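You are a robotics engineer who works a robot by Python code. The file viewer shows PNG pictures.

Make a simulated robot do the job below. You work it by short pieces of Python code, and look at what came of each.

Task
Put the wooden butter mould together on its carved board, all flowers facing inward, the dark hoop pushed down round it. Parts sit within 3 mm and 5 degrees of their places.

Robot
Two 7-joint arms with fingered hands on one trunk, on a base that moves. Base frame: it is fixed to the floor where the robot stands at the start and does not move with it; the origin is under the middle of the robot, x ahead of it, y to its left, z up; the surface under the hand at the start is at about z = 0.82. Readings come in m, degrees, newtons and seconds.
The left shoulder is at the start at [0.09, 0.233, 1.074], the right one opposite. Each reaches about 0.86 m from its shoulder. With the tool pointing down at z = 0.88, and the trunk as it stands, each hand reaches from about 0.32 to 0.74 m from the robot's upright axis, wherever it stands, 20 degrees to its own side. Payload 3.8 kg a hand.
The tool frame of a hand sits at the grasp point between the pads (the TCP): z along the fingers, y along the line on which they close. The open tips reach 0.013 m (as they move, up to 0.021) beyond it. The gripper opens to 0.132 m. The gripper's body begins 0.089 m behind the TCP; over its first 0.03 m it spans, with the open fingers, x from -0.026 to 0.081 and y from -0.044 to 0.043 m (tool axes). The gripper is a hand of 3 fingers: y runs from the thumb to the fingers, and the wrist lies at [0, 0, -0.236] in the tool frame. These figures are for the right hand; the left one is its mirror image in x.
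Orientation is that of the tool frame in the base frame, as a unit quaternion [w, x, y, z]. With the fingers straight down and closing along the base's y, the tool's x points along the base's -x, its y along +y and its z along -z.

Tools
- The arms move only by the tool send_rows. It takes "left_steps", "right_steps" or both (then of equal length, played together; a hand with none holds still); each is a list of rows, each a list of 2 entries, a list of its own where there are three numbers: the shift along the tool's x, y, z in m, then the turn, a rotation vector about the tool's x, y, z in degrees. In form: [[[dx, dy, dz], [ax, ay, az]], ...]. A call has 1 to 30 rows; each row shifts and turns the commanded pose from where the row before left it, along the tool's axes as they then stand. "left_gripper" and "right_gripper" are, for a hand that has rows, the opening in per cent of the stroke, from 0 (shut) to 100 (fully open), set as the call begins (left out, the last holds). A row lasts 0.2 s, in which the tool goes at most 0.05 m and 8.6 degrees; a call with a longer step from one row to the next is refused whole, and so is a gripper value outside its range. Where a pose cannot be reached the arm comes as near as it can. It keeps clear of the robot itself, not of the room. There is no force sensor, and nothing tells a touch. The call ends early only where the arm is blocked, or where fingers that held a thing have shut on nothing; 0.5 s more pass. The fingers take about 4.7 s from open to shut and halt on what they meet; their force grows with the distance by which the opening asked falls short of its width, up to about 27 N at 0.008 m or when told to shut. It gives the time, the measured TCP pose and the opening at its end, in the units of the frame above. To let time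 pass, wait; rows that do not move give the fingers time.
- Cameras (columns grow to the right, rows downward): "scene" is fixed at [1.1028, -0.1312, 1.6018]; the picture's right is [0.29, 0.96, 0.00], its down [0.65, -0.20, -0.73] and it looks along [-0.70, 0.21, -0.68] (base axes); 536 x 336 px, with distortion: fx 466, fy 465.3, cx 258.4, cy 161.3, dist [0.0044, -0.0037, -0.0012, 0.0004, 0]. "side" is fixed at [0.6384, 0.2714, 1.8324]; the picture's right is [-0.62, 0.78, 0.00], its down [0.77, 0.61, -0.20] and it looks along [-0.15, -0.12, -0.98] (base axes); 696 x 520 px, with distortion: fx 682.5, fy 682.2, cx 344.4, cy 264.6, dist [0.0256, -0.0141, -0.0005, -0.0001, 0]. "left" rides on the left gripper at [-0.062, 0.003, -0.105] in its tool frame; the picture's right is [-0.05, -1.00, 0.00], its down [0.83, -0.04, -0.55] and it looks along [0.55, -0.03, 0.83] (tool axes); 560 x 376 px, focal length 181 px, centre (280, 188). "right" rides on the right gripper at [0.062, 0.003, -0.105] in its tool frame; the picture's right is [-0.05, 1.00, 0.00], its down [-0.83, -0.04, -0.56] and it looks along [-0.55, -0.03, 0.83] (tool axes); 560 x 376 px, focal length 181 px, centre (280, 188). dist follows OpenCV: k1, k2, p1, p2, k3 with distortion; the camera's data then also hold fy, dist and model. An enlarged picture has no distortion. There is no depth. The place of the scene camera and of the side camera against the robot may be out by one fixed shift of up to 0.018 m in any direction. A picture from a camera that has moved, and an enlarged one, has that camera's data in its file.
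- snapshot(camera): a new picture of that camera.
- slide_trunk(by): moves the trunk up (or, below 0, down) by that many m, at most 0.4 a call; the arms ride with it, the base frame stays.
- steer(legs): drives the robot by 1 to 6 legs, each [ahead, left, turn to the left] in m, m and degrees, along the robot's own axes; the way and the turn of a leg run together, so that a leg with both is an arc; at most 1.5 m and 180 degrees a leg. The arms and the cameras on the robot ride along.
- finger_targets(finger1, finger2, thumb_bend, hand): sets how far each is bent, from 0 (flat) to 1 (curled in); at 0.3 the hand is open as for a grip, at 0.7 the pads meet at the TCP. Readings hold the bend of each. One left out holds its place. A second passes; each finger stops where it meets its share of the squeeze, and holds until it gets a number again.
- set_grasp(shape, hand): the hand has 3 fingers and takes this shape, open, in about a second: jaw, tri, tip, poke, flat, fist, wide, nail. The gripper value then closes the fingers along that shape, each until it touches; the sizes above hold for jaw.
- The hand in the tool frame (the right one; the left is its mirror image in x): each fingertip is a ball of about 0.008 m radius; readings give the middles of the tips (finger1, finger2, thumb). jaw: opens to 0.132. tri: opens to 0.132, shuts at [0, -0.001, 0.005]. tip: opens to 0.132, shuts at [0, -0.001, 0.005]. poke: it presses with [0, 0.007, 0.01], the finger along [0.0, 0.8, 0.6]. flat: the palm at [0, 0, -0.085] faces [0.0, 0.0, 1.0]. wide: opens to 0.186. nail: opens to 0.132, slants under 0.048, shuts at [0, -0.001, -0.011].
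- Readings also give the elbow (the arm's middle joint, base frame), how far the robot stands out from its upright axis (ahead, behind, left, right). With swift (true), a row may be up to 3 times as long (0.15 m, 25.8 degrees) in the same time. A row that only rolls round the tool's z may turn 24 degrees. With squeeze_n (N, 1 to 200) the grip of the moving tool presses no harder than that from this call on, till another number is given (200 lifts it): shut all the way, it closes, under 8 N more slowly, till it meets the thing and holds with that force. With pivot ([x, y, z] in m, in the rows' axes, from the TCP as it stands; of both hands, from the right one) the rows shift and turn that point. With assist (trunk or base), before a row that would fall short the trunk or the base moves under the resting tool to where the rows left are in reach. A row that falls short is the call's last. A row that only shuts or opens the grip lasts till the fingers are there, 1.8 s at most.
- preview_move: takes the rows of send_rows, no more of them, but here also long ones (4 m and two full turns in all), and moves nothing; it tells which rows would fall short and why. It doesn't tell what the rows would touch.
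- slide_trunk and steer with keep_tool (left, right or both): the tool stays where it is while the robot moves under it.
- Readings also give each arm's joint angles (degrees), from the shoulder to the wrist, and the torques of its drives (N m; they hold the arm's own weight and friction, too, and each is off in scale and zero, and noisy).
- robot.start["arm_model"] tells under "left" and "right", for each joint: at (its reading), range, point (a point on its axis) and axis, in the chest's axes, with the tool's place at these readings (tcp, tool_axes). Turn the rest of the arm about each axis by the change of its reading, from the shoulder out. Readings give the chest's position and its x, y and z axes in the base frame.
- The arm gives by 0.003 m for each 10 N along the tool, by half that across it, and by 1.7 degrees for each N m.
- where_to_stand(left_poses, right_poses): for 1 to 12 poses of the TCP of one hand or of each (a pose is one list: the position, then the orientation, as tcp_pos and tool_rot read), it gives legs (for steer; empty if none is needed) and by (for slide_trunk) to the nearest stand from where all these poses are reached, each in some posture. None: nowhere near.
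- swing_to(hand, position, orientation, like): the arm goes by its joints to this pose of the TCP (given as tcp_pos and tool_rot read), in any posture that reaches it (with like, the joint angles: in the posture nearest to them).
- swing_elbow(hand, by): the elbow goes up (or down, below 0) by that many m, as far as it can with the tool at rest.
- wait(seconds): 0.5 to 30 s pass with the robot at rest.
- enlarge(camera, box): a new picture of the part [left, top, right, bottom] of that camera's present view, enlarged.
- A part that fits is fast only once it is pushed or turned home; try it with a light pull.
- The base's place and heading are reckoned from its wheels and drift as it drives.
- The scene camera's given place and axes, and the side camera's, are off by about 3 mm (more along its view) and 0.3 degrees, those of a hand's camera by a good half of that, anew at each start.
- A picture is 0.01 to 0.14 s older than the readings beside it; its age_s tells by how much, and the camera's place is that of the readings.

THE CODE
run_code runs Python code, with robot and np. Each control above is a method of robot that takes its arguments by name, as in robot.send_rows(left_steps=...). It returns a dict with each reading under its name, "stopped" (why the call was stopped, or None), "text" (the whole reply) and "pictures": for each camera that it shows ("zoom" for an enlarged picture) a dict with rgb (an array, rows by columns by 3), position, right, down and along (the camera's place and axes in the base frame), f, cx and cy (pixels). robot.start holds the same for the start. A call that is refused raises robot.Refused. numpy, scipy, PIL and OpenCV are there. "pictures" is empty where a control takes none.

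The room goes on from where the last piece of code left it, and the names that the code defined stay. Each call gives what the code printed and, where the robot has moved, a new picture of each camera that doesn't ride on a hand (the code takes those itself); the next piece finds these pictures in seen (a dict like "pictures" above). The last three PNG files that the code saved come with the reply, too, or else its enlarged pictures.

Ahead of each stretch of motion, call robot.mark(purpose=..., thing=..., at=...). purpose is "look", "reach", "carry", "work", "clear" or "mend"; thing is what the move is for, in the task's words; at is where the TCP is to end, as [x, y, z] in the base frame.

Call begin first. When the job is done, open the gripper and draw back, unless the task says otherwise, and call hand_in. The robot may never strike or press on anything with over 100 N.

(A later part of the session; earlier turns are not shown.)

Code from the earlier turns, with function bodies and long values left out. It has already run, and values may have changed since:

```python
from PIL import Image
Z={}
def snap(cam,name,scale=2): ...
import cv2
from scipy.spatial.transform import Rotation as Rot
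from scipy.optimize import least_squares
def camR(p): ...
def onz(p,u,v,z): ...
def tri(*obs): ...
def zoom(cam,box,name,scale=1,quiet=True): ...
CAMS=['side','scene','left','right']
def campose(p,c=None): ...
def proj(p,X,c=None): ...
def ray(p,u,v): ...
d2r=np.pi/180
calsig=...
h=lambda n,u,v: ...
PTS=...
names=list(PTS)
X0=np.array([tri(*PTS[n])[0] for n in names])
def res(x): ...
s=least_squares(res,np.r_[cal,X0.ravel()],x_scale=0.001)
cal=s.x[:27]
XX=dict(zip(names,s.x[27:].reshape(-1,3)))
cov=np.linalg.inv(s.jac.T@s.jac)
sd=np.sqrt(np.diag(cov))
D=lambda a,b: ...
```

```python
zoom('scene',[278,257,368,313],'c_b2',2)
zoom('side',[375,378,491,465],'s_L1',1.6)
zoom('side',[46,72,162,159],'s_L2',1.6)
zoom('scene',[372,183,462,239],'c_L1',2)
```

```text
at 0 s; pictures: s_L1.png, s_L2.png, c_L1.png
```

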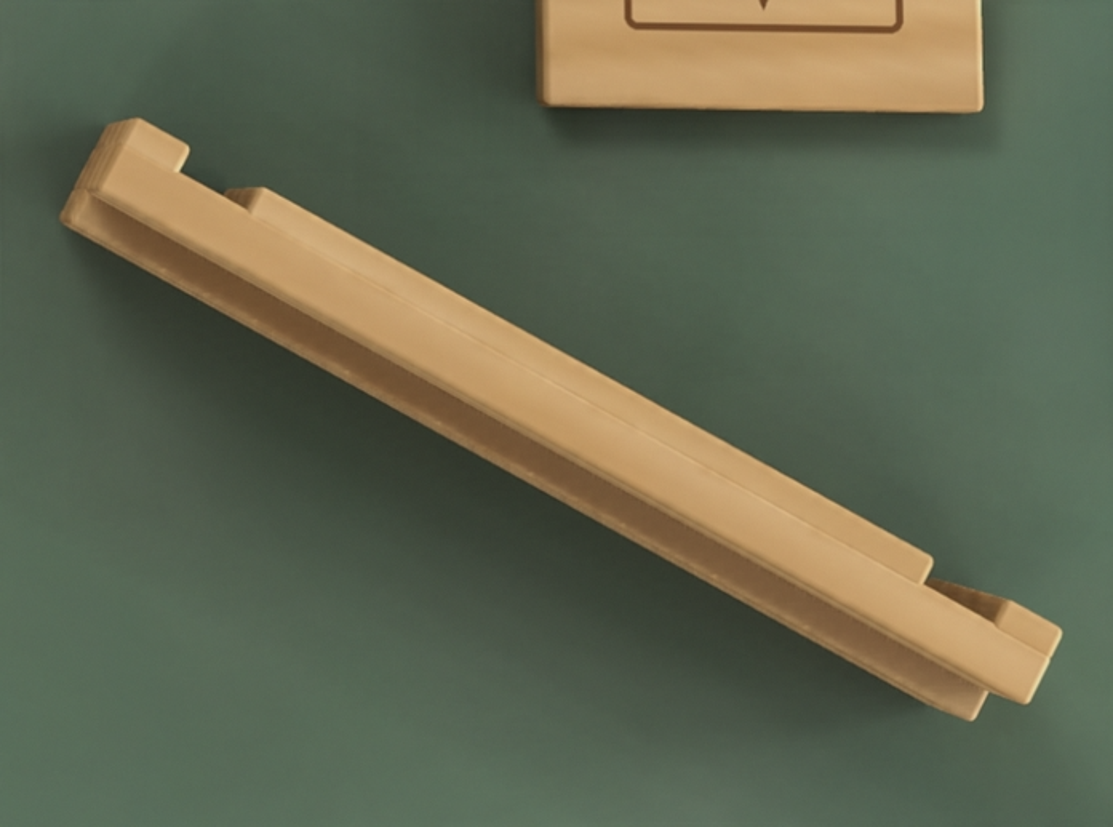

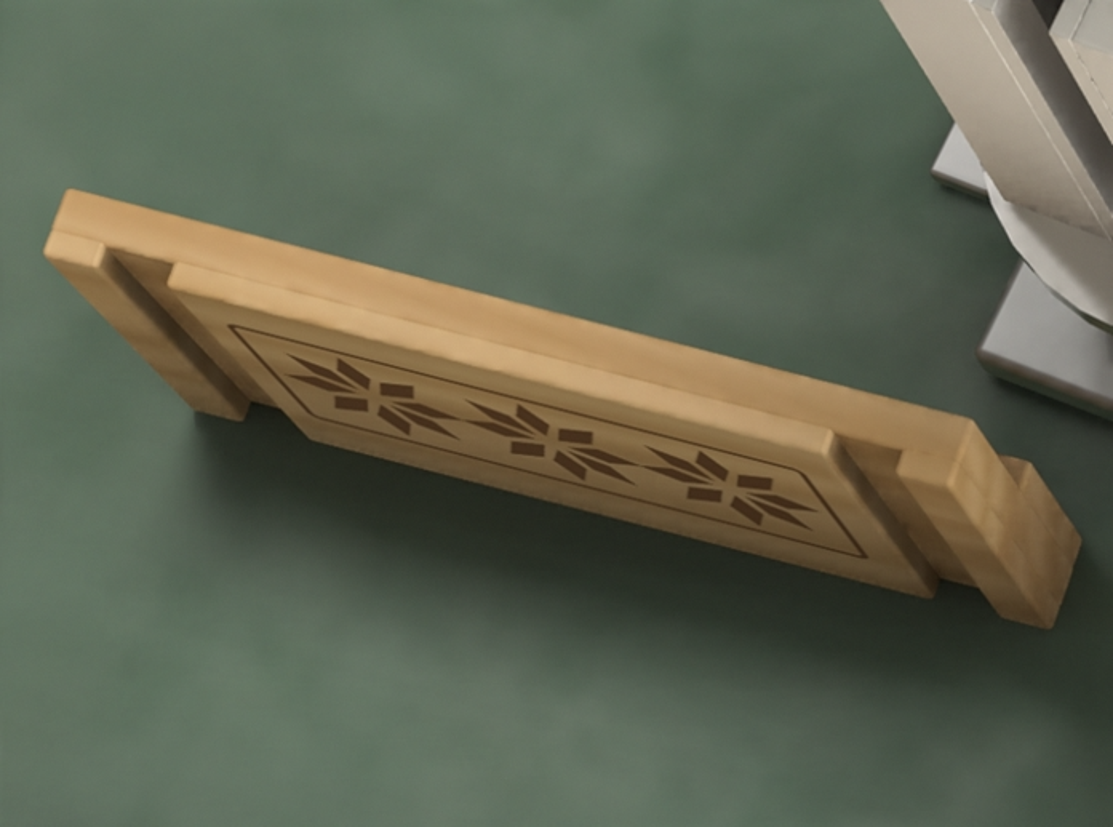

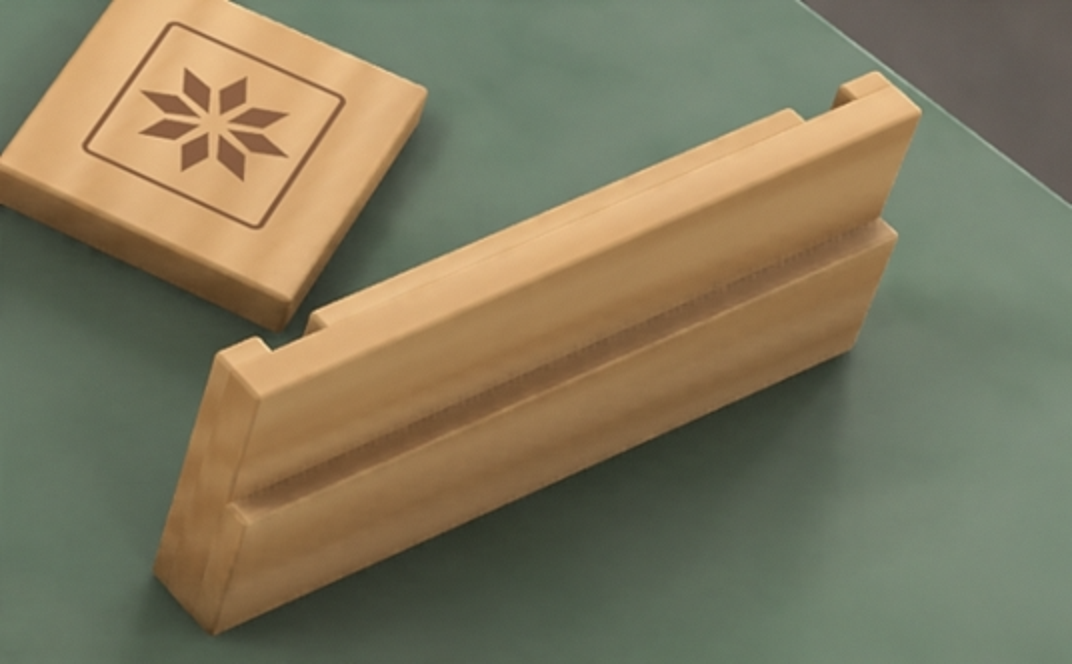

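```python
def oz(n,u,v,z,s=1): return onz(Z[n],(u+.5)/s-.5,(v+.5)/s-.5,z)
def Rz(a): return Rot.from_euler('z',a,degrees=True).as_matrix()
def T(R,p):
    M=np.eye(4);M[:3,:3]=R;M[:3,3]=p;return M
def ap(M,X): return np.asarray(X)@M[:3,:3].T+M[:3,3]
inv=np.linalg.inv
zb=0.840
c=[oz('s_b1',353,100,zb,1.6),oz('s_b2',772,758,zb,1.6)]
f1=oz('s_b1',564,537,zb,1.6);f2=oz('s_b2',546,304,zb,1.6)
print((c[0]+c[1])/2,(f1+f2)/2,np.degrees(np.arctan2(*(f2-f1)[[1,0]])))
TB=T(Rz(np.degrees(np.arctan2(*(f2-f1)[[1,0]]))),(f1+f2)/2)
for n,u,v in [('s_b1',353,100),('s_b1',418,196),('s_b1',294,811),('s_b1',530,334),('s_b1',452,720),('s_b2',657,126),('s_b2',587,515),('s_b2',813,36),('s_b2',705,657),('s_b2',772,758)]:
    print(ap(inv(TB),oz(n,u,v,zb,1.6)))
print('scene')
for n,u,v in [('c_b1',462,57),('c_b1',476,131),('c_b1',483,258),('c_b1',762,456),('c_b1',1028,442),('c_b1',928,440)]:
    print(ap(inv(TB),oz(n,u,v,zb,2)))
for z in (0.834,0.832,0.830): print(z,ap(inv(TB),oz('c_b1',472,160,z,2)))
print('L1')
zl=0.880
a=oz('s_L1',95,193,zl,1.6);b=oz('s_L1',1028,706,zl,1.6);c=oz('s_L1',138,117,zl,1.6);d=oz('s_L1',1064,630,zl,1.6)
ang=np.degrees(np.arctan2(*(b-a+d-c)[[1,0]]));print(ang,(a+b+c+d)/4)
TL1=T(Rz(ang),(a+b+c+d)/4)
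for u,v in [(95,193),(1028,706),(138,117),(1064,630),(191,146),(178,172),(265,187),(250,212),(935,558),(923,584),(1010,599),(997,625)]: print(ap(inv(TL1),oz('s_L1',u,v,zl,1.6)))
for u,v,z in [(59,219,.85),(974,722,.85)]: print(ap(inv(TL1),oz('s_L1',u,v,z,1.6)))
for u,v,z in [(217,353,.88),(259,395,.88),(921,110,.88),(877,70,.88),(246,523,.85),(898,235,.85),(215,636,.82),(154,573,.82),(852,350,.82)]: print(ap(inv(TL1),oz('c_L1',u,v,z,2)))
print('L2')
a=oz('s_L2',975,419,zl,1.6);b=oz('s_L2',68,188,zl,1.6);c=oz('s_L2',949,489,zl,1.6);d=oz('s_L2',43,254,zl,1.6)
ang=np.degrees(np.arctan2(*(b-a+d-c)[[1,0]]));print(ang,(a+b+c+d)/4,np.linalg.norm(a-b),np.linalg.norm(a-c))
TL2=T(Rz(ang),(a+b+c+d)/4)
print('hoop')
for u,v in [(297,29),(520,123),(379,480),(145,379),(311,58),(492,135),(178,368)]: print(oz('s_hoop',u,v,.834))
def quat(R):
    q=Rot.from_matrix(R).as_quat(); return [float(q[3]),float(q[0]),float(q[1]),float(q[2])]
def down(yaw):  # tool y along heading yaw (deg), z down
    y=np.array([np.cos(yaw*d2r),np.sin(yaw*d2r),0]);z=np.array([0,0,-1.]);return np.array([np.cross(y,z),y,z]).T
def pl(M): return [float(x) for x in M[:3,3]]+quat(M[:3,:3])
near=ap(TB,[0,0.036,0.035]);far=ap(TB,[0,-0.036,0.035]);print(near,far)
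for yaw in (28,208):
    print(robot.where_to_stand(right_poses=[pl(T(down(yaw),near)),pl(T(down(yaw),near+[0,0,.04])),pl(T(down(yaw-4),TL2[:3,3]))])['text'])
    print(robot.where_to_stand(left_poses=[pl(T(down(yaw),far)),pl(T(down(yaw),far+[0,0,.08])),pl(T(down(yaw-16),TL1[:3,3]))])['text'])
```

```text
[0.6367 0.1867 0.84  ] [0.6366 0.1866 0.84  ] 118.40974901417822
[-0.0882  0.0601  0.    ]
[-0.0753  0.0472  0.    ]
[-0.0748 -0.0475  0.    ]
[-0.0541  0.0294  0.    ]
[-0.054 -0.03   0.   ]
[0.0546 0.0294 0.    ]
[ 0.0546 -0.0299  0.    ]
[0.0756 0.0471 0.    ]
[ 0.0758 -0.0475  0.    ]
[ 0.0883 -0.0603  0.    ]
scene
[0.088  0.0594 0.    ]
[0.0761 0.0473 0.    ]
[0.0544 0.0291 0.    ]
[ 0.054  -0.0298  0.    ]
[ 0.0879 -0.06    0.    ]
[ 0.0764 -0.0478  0.    ]
0.834 [ 0.0747  0.0462 -0.006 ]
0.832 [ 0.0762  0.047  -0.008 ]
0.83 [ 0.0777  0.0478 -0.01  ]
L1
99.88778759982407 [0.5831 0.3974 0.88  ]
[-0.0749 -0.0062  0.    ]
[ 0.0748 -0.0059  0.    ]
[-0.0745  0.0062  0.    ]
[0.0747 0.0059 0.    ]
[-0.0659  0.0063  0.    ]
[-0.0658  0.0021  0.    ]
[-0.0538  0.0062  0.    ]
[-0.0541  0.0021  0.    ]
[0.0541 0.006  0.    ]
[0.0542 0.002  0.    ]
[0.066  0.0061 0.    ]
[ 0.066  0.002 -0.   ]
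[-0.0764 -0.0112 -0.03  ]
[ 0.075  -0.0108 -0.03  ]
[-0.0748  0.0061  0.    ]
[-0.0744 -0.0046  0.    ]
[ 0.0743 -0.0054  0.    ]
[0.0743 0.0057 0.    ]
[-0.0734 -0.0093 -0.03  ]
[ 0.0758 -0.0097 -0.03  ]
[-0.0739 -0.0106 -0.06  ]
[-0.0747  0.0056 -0.06  ]
[ 0.0743 -0.0111 -0.06  ]
L2
-66.5821567240536 [ 0.531  -0.2692  0.88  ] 0.1503012933947333 0.01213392815999052
hoop
[0.2457 0.2928 0.834 ]
[0.2197 0.3943 0.834 ]
[0.3859 0.4368 0.834 ]
[0.413  0.3332 0.834 ]
[0.2527 0.3054 0.834 ]
[0.2318 0.3878 0.834 ]
[0.4004 0.3414 0.834 ]
[0.6049 0.1695 0.875 ] [0.6683 0.2037 0.875 ]
legs: [[0.0, 0.075, 0.0], [0.0, 0.0, 30.0]]
by: 0.0
legs: [[0.075, 0.0, 0.0], [0.0, 0.0, -15.0]]
by: 0.0
legs: [[0.0, 0.075, 0.0], [0.0, 0.0, 30.0]]
by: 0.0
legs: [[0.075, 0.0, 0.0], [0.0, 0.0, -15.0]]
by: 0.0
at 0 s; pictures: scene, side
```

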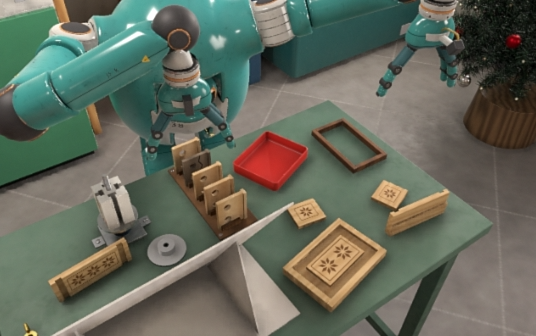

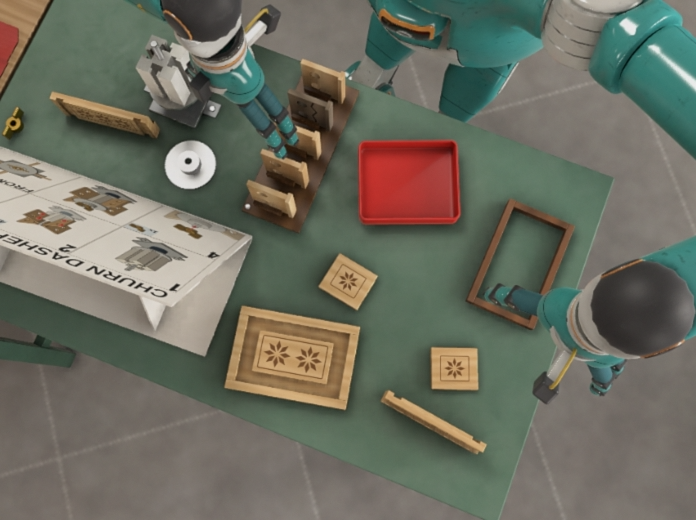

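```python
zoom('scene',[80,120,320,290],'c_obs',2)
zoom('side',[100,0,400,330],'s_obs',1.6)
zoom('left',[260,180,520,360],'l_legs',2)
```

```text
at 0 s; pictures: c_obs.png, s_obs.png, l_legs.png
```

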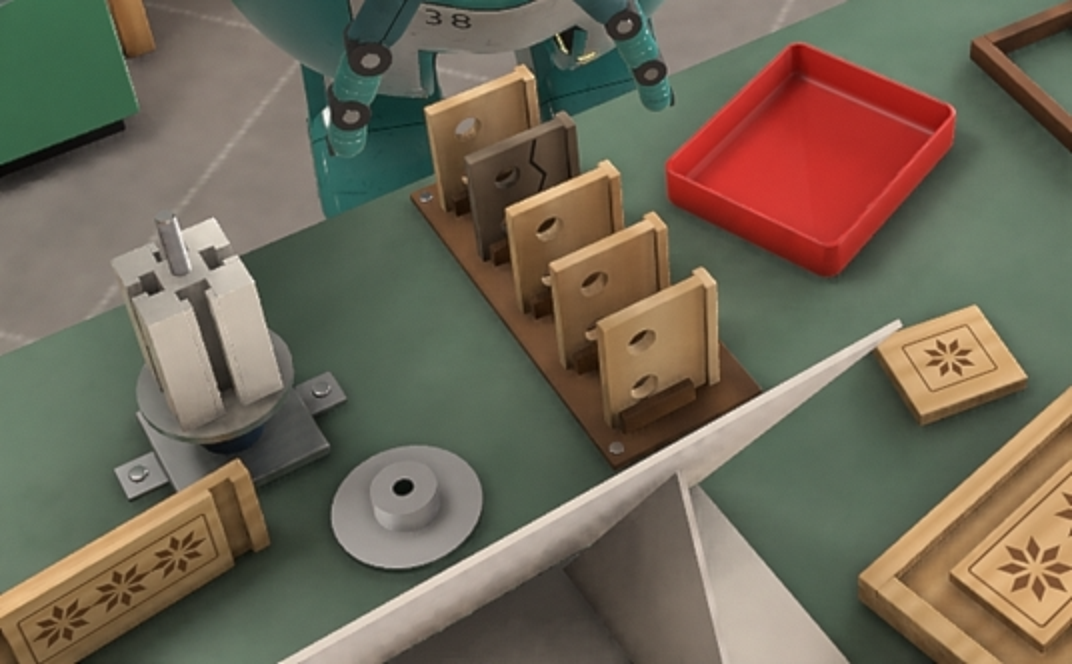

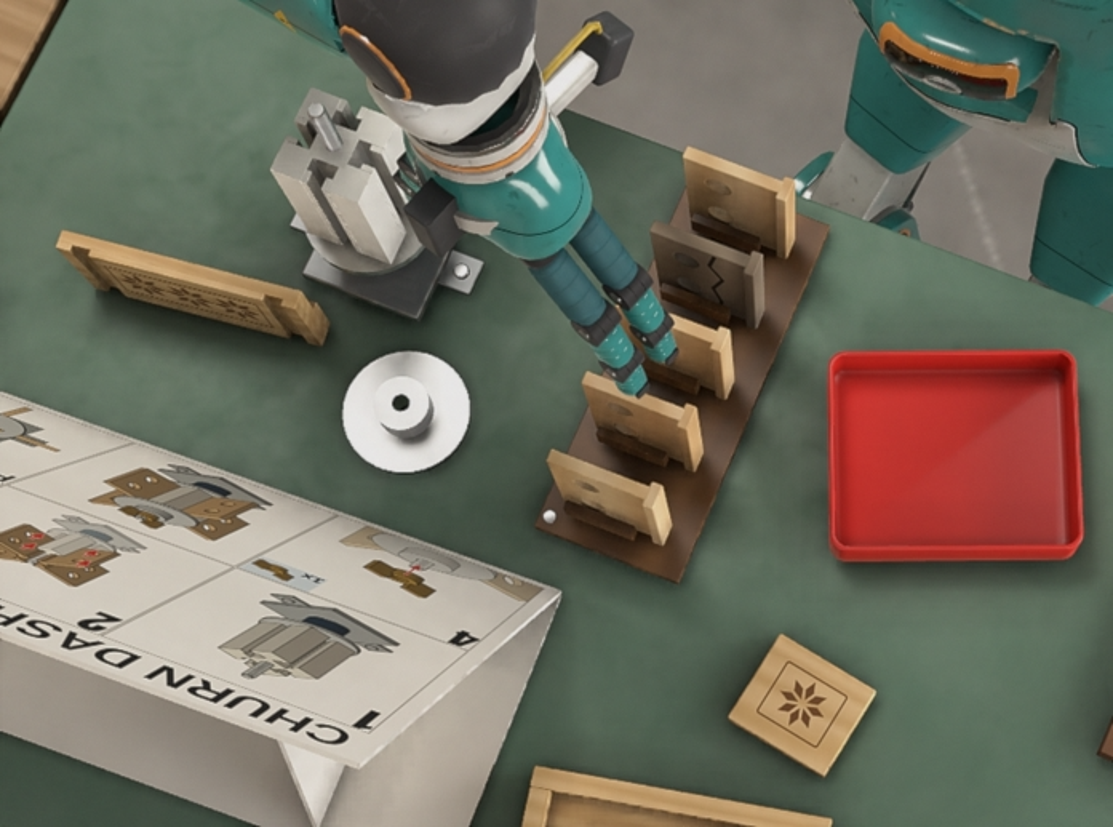

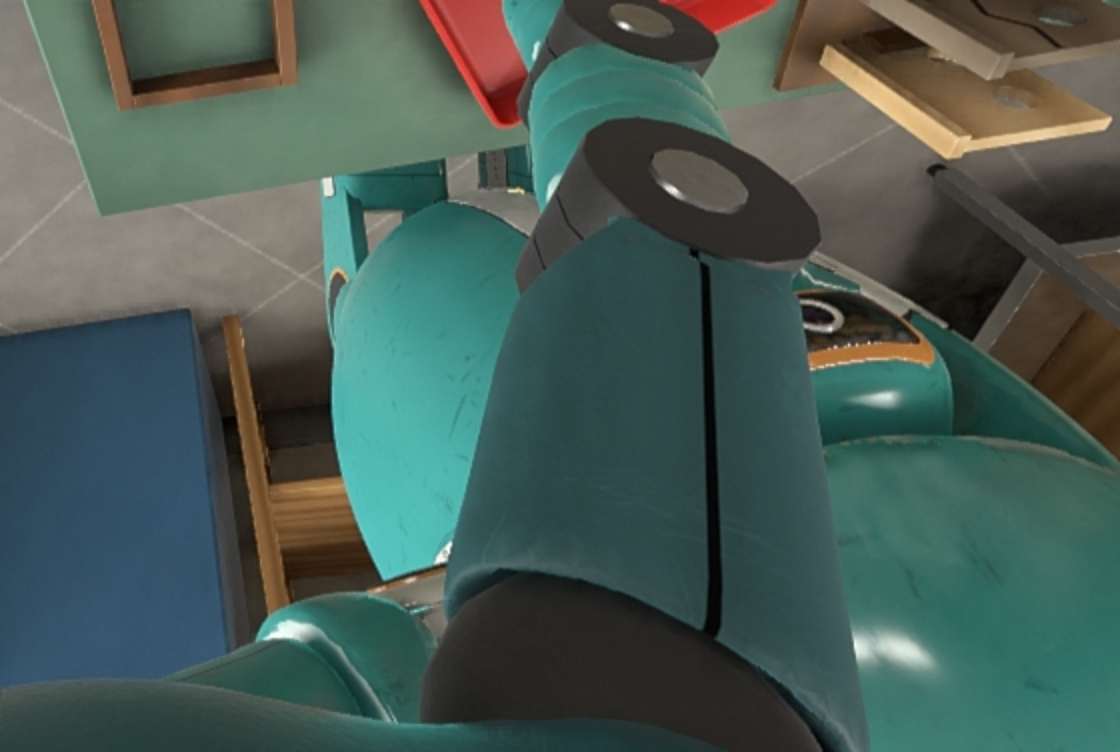

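```python
zoom('scene',[330,200,536,336],'c_leg',2)
zoom('side',[320,0,640,220],'s_knee',1.6)
zoom('scene',[90,60,290,200],'c_knee',2)
```

```text
at 0 s; pictures: c_leg.png, s_knee.png, c_knee.png
```

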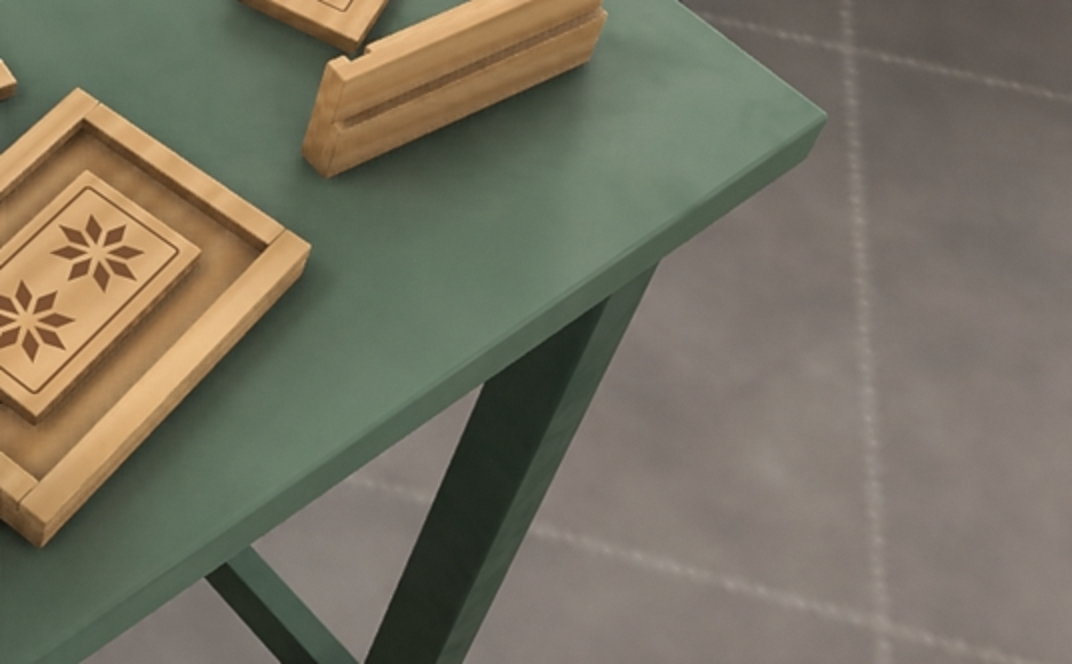

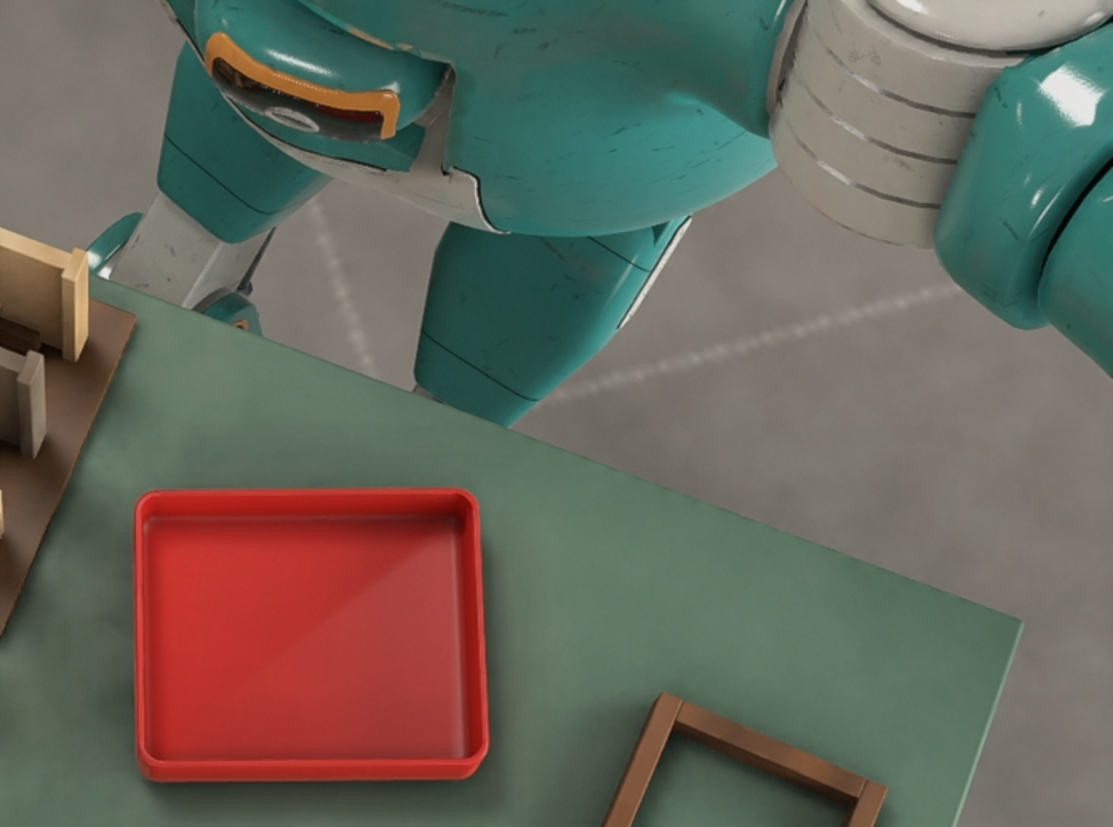

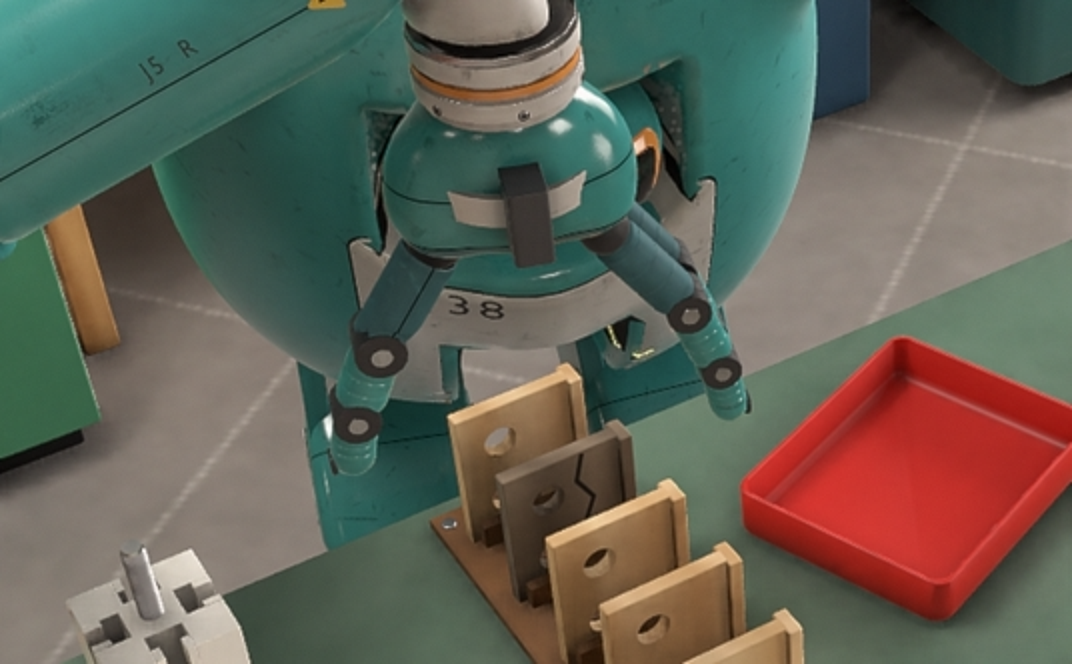

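```python
def H(n,u,v,s): return (n,(u+.5)/s-.5,(v+.5)/s-.5)
print('stand top corner',tri(H('c_obs',900,322,2),H('s_obs',360,765,1.6)))
print('stand front corner',oz('s_obs',562,591,.822,1.6),oz('s_obs',0,393,.822,1.6))
print('hub pin',tri(H('c_obs',166,217,2),H('s_obs',316,110,1.6)))
print('hub corner',tri(H('c_obs',152,325,2),H('s_obs',271,170,1.6)),tri(H('c_obs',254,284,2),H('s_obs',365,205,1.6)))
print('rack last',tri(H('c_obs',598,322,2),H('s_obs',549,457,1.6)),tri(H('c_obs',716,284,2),H('s_obs',653,513,1.6)))
print('rack first',tri(H('c_obs',425,108,2),H('s_obs',686,150,1.6)),tri(H('c_obs',524,66,2),H('s_obs',793,180,1.6)))
print('table',oz('s_knee',1023,620,.82,1.6),oz('s_knee',100,277,.82,1.6),oz('c_leg',827,115,.82,2))
print('chest',tri(H('c_knee',712,180,2),H('s_knee',475,176,1.6)),tri(H('c_knee',680,62,2),H('s_knee',452,65,1.6)))
AM=robot.start['arm_model']
def chestT(r): return T(np.array(r['chest axes']).T,r['chest position'])
def rodr(a,t):
    K=np.array([[0,-a[2],a[1]],[a[2],0,-a[0]],[-a[1],a[0],0]]);return np.eye(3)+np.sin(t)*K+(1-np.cos(t))*K@K
ARM={}
for h_ in ('left','right'):
    m=AM[h_];ax=np.array(m['axis']);ax/=np.linalg.norm(ax,axis=1)[:,None]
    ARM[h_]=dict(at=np.array(m['at']),rng=np.array(m['range']),pt=np.array(m['point']),ax=ax,T=T(Rot.from_matrix(np.array(m['tool_axes']).T).as_matrix(),m['tcp']))
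def fk(h_,q,full=False):
    a=ARM[h_];R=np.eye(3);t=np.zeros(3);P=[];A=[]
    for i in range(7):
        P.append(R@a['pt'][i]+t);A.append(R@a['ax'][i])
        Ri=rodr(a['ax'][i],(q[i]-a['at'][i])*d2r);t=t+R@(a['pt'][i]-Ri@a['pt'][i]);R=R@Ri
    M=T(R,t)@a['T']
    return (M,np.array(P),np.array(A)) if full else M
C0=chestT(robot.start)
for h_ in ARM:
    M,P,A=fk(h_,robot.start[h_+'_joint angles'],True);print(C0@M);print(ap(C0,P))
print(robot.preview_move(right_steps=[[[-0.167,0.213,0.13],[0,0,0]]])['text'])
print(robot.preview_move(left_steps=[[[-0.224,-0.213,0.16],[0,0,0]]])['text'])
```

```text
stand top corner (array([0.6764, 0.0705, 1.0862]), [0.0002, 0.0002])
stand front corner [0.5335 0.0205 0.822 ] [ 0.654 -0.334  0.822]
hub pin (array([ 0.43  , -0.2096,  0.9891]), [0.0004, 0.0004])
hub corner (array([ 0.4638, -0.226 ,  0.9531]), [0.0004, 0.0004]) (array([ 0.4448, -0.1764,  0.9459]), [0.0009, 0.0009])
rack last (array([ 0.487 , -0.0135,  0.9096]), [0.0014, 0.0014]) (array([0.4752, 0.0523, 0.9055]), [0.0012, 0.0012])
rack first (array([ 0.2932, -0.072 ,  0.907 ]), [0.0006, 0.0006]) (array([ 0.2693, -0.0103,  0.9053]), [0.0008, 0.0008])
table [0.1133 0.3987 0.82  ] [ 0.2401 -0.025   0.82  ] [0.6391 0.5561 0.82  ]
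chest (array([0.1374, 0.0964, 0.9031]), [0.0001, 0.0001]) (array([0.1527, 0.0794, 0.9905]), [0.0005, 0.0005])
[[-1.     -0.0015 -0.0001  0.4437]
 [-0.0015  1.      0.0012  0.4173]
 [ 0.0001  0.0012 -1.      1.0777]
 [ 0.      0.      0.      1.    ]]
[[0.0619 0.1744 1.0515]
 [0.0905 0.2334 1.0729]
 [0.1156 0.3226 1.1005]
 [0.1981 0.5201 1.1781]
 [0.2831 0.505  1.228 ]
 [0.4437 0.417  1.3141]
 [0.4437 0.417  1.2591]]
[[-1.      0.0026 -0.0004  0.4381]
 [ 0.0026  1.      0.0009 -0.042 ]
 [ 0.0004  0.0009 -1.      1.0248]
 [ 0.      0.      0.      1.    ]]
[[ 0.0619 -0.1734  1.0515]
 [ 0.0912 -0.2333  1.0695]
 [ 0.1817 -0.2638  1.0844]
 [ 0.3995 -0.3093  1.1324]
 [ 0.4312 -0.2267  1.1783]
 [ 0.4381 -0.0422  1.2612]
 [ 0.4381 -0.0422  1.2062]]
right hand would fall short: row 1 (row 1: the arm is stretched; short by 0.041 m and 0.0 degrees; no clear posture reaches the last pose from here; it does with the base 0.071 m ahead and 0.071 to the left; it does with the tool turned by [21.0, -21.0, 0.0] degrees about the base axes; with assist the robot looks for a place from which the rows are in reach)
right fingertips at the last pose, as now bent (base frame): [[0.593, 0.244, 0.891], [0.617, 0.244, 0.891], [0.605, 0.095, 0.892]]
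every row is in reach
left fingertips at the last pose, as now bent (base frame): [[0.68, 0.277, 0.914], [0.656, 0.277, 0.914], [0.668, 0.128, 0.916]]
at 0 s; pictures: scene, side
```

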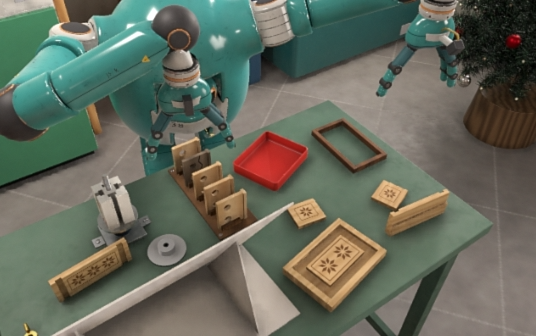

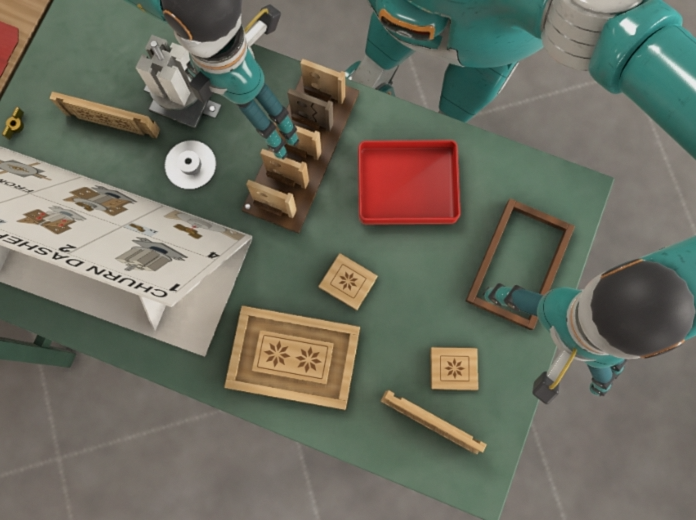

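```python
from scipy.ndimage import map_coordinates, gaussian_filter, gaussian_filter1d, label as cclabel
mm=1e-3
def loop(P): return [(np.array(P[i],float)*mm,np.array(P[(i+1)%len(P)],float)*mm) for i in range(len(P))]
def rect(a,b,z): return loop([(-a,-b,z),(a,-b,z),(a,b,z),(-a,b,z)])
def verts(P,z0,z1): return [(np.array([x,y,z0])*mm,np.array([x,y,z1])*mm) for x,y in P]
def c4(a,b): return [(-a,-b),(a,-b),(a,b),(-a,b)]
def bx(*a): return (np.array(a[0::2])*mm,np.array(a[1::2])*mm)
def petals(cs,r): return np.array([[c+r*np.cos(k*np.pi/4),r*np.sin(k*np.pi/4)] for c in cs for k in range(8)])*mm
MOD={}
MOD['board']=dict(edges=rect(88,60,0)+rect(76,48,0)+rect(54.3,29.5,0)+rect(88,60,-20)+verts(c4(88,60),-20,0),
  boxes=[bx(-88,88,-60,60,-20,-8),bx(-54.3,54.3,-29.5,29.5,-8,0),bx(-88,88,48,60,-8,0),bx(-88,88,-60,-48,-8,0),bx(-88,-76,-48,48,-8,0),bx(76,88,-48,48,-8,0)],
  dec=np.eye(4),pet=petals([-23.4,23.4],11.6),pr=19.7*mm)
top=[(-75,-6),(75,-6),(75,6),(66,6),(66,2),(54,2),(54,6),(-54,6),(-54,2),(-66,2),(-66,6),(-75,6)]
DEC=np.array([[-1,0,0],[0,0,1],[0,1,0.]]).T
MOD['long']=dict(edges=loop([(x,y,0) for x,y in top])+loop([(x,-11 if y==-6 else y,-60) for x,y in top])+verts([p for p in top if p[1]==6],-60,0)+verts([(-75,-6),(75,-6)],-30,0)+verts([(-75,-11),(75,-11)],-60,-30)+loop([(-75,-6,-30),(-75,-11,-30),(75,-11,-30),(75,-6,-30)])[:3],
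  boxes=[bx(-75,75,-6,2,-60,0),bx(-75,75,-11,-6,-60,-30),bx(-54,54,2,6,-60,0),bx(-75,-66,2,6,-60,0),bx(66,75,2,6,-60,0)],
  dec=T(DEC,[0,.006,-.030]),pet=petals([-31,0,31],9.0),pr=15.3*mm)
MOD['end']=dict(edges=rect(33,5,30)+rect(33,5,-30)+verts(c4(33,5),-30,30),boxes=[bx(-33,33,-5,5,-30,30)],dec=T(DEC,[0,.005,0]),pet=petals([0],9.0),pr=15.3*mm)
MOD['hoop']=dict(edges=rect(86,53,0)+rect(76,43,0)+rect(86,53,-14)+rect(76,43,-14)+verts(c4(86,53),-14,0),
  boxes=[bx(-86,86,43,53,-14,0),bx(-86,86,-53,-43,-14,0),bx(-86,-76,-43,43,-14,0),bx(76,86,-43,43,-14,0)])
KIND=dict(B='board',L1='long',L2='long',EA='end',EB='end',HP='hoop')
def flat(yaw,p):
    x=np.array([np.cos(yaw*d2r),np.sin(yaw*d2r),0]);y=np.array([0,0,1.]);return T(np.array([x,y,np.cross(x,y)]).T,p)
W=dict(B=TB,L1=TL1,L2=TL2,EA=flat(127.6,[0.5028,0.3806,0.825]),EB=flat(97,[0.4986,0.179,0.825]),HP=T(Rz(14.2),[0.3161,0.3643,0.834]))
def visible(o,X,W):
    ok=np.ones(len(X),bool)
    for k,M in W.items():
        Mi=inv(M);a=ap(Mi,o);d=ap(Mi,X)-a;d[np.abs(d)<1e-12]=1e-12
        for lo,hi in MOD[KIND[k]]['boxes']:
            t1=(lo+1.5e-4-a)/d;t2=(hi-1.5e-4-a)/d
            tn=np.minimum(t1,t2).max(1);tf=np.maximum(t1,t2).min(1)
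            ok&=~((tn<tf)&(tn<1)&(tf>0))
    return ok
def samples(kind,step=0.002,inset=0.0012):
    P=[];D_=[]
    for a,b in MOD[kind]['edges']:
        L=np.linalg.norm(b-a);d=(b-a)/L
        for t in np.linspace(inset,L-inset,max(2,int(L/step))): P.append(a+d*t);D_.append(d)
    return np.array(P),np.array(D_)
def overlay(n,W_=None,scale=None,name=None):
    W_=W if W_ is None else W_;p=Z[n];scale=scale or (1.6 if p['cam']=='side' else 2)
    im=cv2.resize(p['rgb'],None,fx=scale,fy=scale,interpolation=cv2.INTER_CUBIC);o,R=campose(p)
    for k,M in W_.items():
        X=ap(M,samples(KIND[k],0.0015,0)[0]);X=X[visible(o,X,W_)&((X-o)@R[:,2]>0.01)]
        if len(X)==0: continue
        for u,v in (proj(p,X)+.5)*scale-.5:
            if -5<u<3000 and -5<v<3000: cv2.circle(im,(int(u*16),int(v*16)),16,(0,60,255) if k=='B' else (255,0,60),-1,cv2.LINE_AA,4)
    Image.fromarray(im).save((name or 'o_'+n)+'.png')
def samp(p,uv):
    if '_f' not in p: p['_f']=gaussian_filter(p['rgb'].astype(float),(0.7,0.7,0))
    return np.stack([map_coordinates(p['_f'][...,c],[uv[...,1],uv[...,0]],order=1,mode='nearest') for c in range(3)],-1)
def iswood(c): return (c[...,0]>c[...,1]*1.08)&(c[...,0]>c[...,2]*1.3)&(c[...,0]>40)
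def istable(c): return (c[...,1]>c[...,0]*1.04)&(c[...,1]<c[...,0]*1.6)&(c[...,1]>c[...,2]*1.06)
def edgeobs(n,k,W_,rng=0.002,sil=False):
    p=Z[n];o,R=campose(p);P,D_=samples(KIND[k]);X=ap(W_[k],P)
    ok=visible(o,X,W_)&((X-o)@R[:,2]>0.02);P,D_,X=P[ok],D_[ok],X[ok]
    if len(P)==0: return []
    uv=proj(p,X);t=proj(p,ap(W_[k],P+D_*1e-3))-uv;tl=np.linalg.norm(t,axis=1);t/=tl[:,None];nr=np.stack([-t[:,1],t[:,0]],1)
    ppm=p['f']/((X-o)@R[:,2]);Hh,Ww=p['rgb'].shape[:2];out=[]
    for i in range(len(P)):
        r=max(3,rng*ppm[i])
        if not(r+4<uv[i,0]<Ww-r-4 and r+4<uv[i,1]<Hh-r-4): continue
        s=np.arange(-r-4,r+4.01,0.5)
        g=uv[i]+s[:,None,None]*nr[i]+np.linspace(-1,1,5)[None,:,None]*t[i]*min(4,0.7*tl[i])
        c=samp(p,g).mean(1);gr=np.linalg.norm(gaussian_filter1d(c,1.5,axis=0,order=1),axis=1)*2
        j=8+np.argmax(gr[8:-8])
        if j in(8,len(s)-9) or gr[j]<5: continue
        a,b=c[j-7],c[j+7];wa,wb=iswood(a),iswood(b)
        if wa and wb:
            if sil: continue
            w=0.5
        elif (wa and istable(b)) or (wb and istable(a)): w=1.
        else: continue
        dj=0.5*(gr[j-1]-gr[j+1])/(gr[j-1]-2*gr[j]+gr[j+1])
        out.append((P[i],uv[i]+(s[j]+0.5*dj)*nr[i],nr[i],w/np.hypot(0.0005*ppm[i],1.5)))
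    return out
def petalobs(n,k,W_,tol=0.003,dbg=False):
    m=MOD[KIND[k]]
    if 'pet' not in m: return []
    p=Z[n];o,R=campose(p);M=W_[k]@m['dec'];v=o-M[:3,3]
    if v@M[:3,2]/np.linalg.norm(v)<0.25 or -v@R[:,2]<0.03: return []
    res=0.00015;ex=np.abs(m['pet']).max(0)+m['pr']*0.45+0.004
    xs=np.arange(-ex[0],ex[0],res);ys=np.arange(-ex[1],ex[1],res);G=np.stack(np.meshgrid(xs,ys),-1)
    uv=proj(p,ap(M,np.c_[G.reshape(-1,2),np.zeros(G[...,0].size)])).reshape(G.shape)
    Hh,Ww=p['rgb'].shape[:2];ins=(uv[...,0]>1)&(uv[...,0]<Ww-2)&(uv[...,1]>1)&(uv[...,1]<Hh-2)
    if ins.mean()<0.05: return []
    c=samp(p,uv);g=c[...,1].astype(np.float32);bg=cv2.morphologyEx(g,cv2.MORPH_CLOSE,np.ones((61,61),np.uint8))
    lab,N=cclabel(g<0.73*bg);bad=cv2.dilate((~(iswood(c)&ins)).astype(np.uint8),np.ones((7,7),np.uint8))>0;out=[];db=[]
    for l in range(1,N+1):
        s=lab==l;A=s.sum()*res*res/m['pr']**2
        if not(0.10<A<0.18) or bad[s].any(): continue
        q=G[s].mean(0);dd=np.linalg.norm(m['pet']-q,axis=1);j=dd.argmin()
        if dd[j]>tol or G[s].std(0).max()>0.25*m['pr']: continue
        X=ap(M,[q[0],q[1],0]);
        if not visible(o,X[None],W_)[0]: continue
        u=proj(p,X)[0];P=ap(m['dec'],[*m['pet'][j],0]);ppm=p['f']/((X-o)@R[:,2]);w=1/np.hypot(0.0001*ppm,0.4)
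        out+=[(P,u,np.array([1.,0]),w),(P,u,np.array([0,1.]),w)];db.append([j,*(q*1e3),A])
    if dbg: return np.array(sorted(db))
    return out
print(petalobs('s_b2','B',W,dbg=True));print(petalobs('s_eA','EA',W,dbg=True));print(petalobs('c_long2','L2',W,dbg=True));print(petalobs('s_L2','L2',W,dbg=True))
overlay('c_board');overlay('c_hoop');overlay('c_long2')
```

```text
[[  0.     -11.5634  -0.0473   0.1473]
 [  1.     -14.9323   8.1659   0.1473]
 [  2.     -23.1959  11.5736   0.1529]
 [  3.     -31.4196   8.1659   0.1468]
 [  5.     -31.4249  -8.2587   0.146 ]
 [  6.     -23.2279 -11.6737   0.1524]
 [  7.     -14.9935  -8.2608   0.1462]
 [  8.      34.5836  -0.0773   0.1488]
 [  9.      31.2101   8.1225   0.1477]
 [ 10.      22.9524  11.5044   0.1528]
 [ 11.      14.7231   8.1245   0.1478]
 [ 12.      11.3393  -0.0603   0.1475]
 [ 13.      14.7357  -8.2948   0.1465]
 [ 14.      22.9491 -11.6995   0.1528]
 [ 15.      31.1581  -8.3194   0.146 ]]
[[ 0.      9.3289 -0.0057  0.1455]
 [ 1.      6.7238  6.3164  0.154 ]
 [ 2.      0.3721  8.913   0.1522]
 [ 3.     -5.9307  6.2815  0.151 ]
 [ 4.     -8.5233 -0.0288  0.1449]
 [ 5.     -5.9091 -6.3796  0.1516]
 [ 6.      0.4215 -9.0385  0.1526]
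 [ 7.      6.7451 -6.383   0.152 ]]
[]
[[  0.     -21.9146   2.0575   0.1329]
 [  1.     -24.62     8.3662   0.1492]
 [  2.     -30.9888  11.0218   0.1446]
 [  3.     -37.4077   8.3397   0.1322]
 [  4.     -40.0735   1.9184   0.1356]
 [  5.     -37.4247  -4.3631   0.1491]
 [  6.     -31.031   -6.9642   0.144 ]
 [  7.     -24.6439  -4.3344   0.1307]
 [  8.       8.2685   2.1786   0.1365]
 [  9.       5.6233   8.4647   0.1502]
 [ 10.      -0.7221  11.1428   0.1451]
 [ 11.      -7.1222   8.4057   0.1315]
 [ 12.      -9.8022   2.1096   0.1334]
 [ 13.      -7.1507  -4.2285   0.1475]
 [ 14.      -0.7738  -6.8884   0.142 ]
 [ 15.       5.5715  -4.2683   0.1302]
 [ 16.      38.5318   2.2251   0.1274]
 [ 17.      35.8452   8.539    0.1472]
 [ 18.      29.5088  11.1532   0.1481]
 [ 19.      23.146    8.4658   0.1402]
 [ 20.      20.4377   2.1683   0.135 ]
 [ 21.      23.1006  -4.141    0.1466]
 [ 22.      29.4701  -6.7504   0.1398]
 [ 23.      35.8458  -4.0956   0.13  ]]
at 0 s; pictures: o_c_board.png, o_c_hoop.png, o_c_long2.png
```

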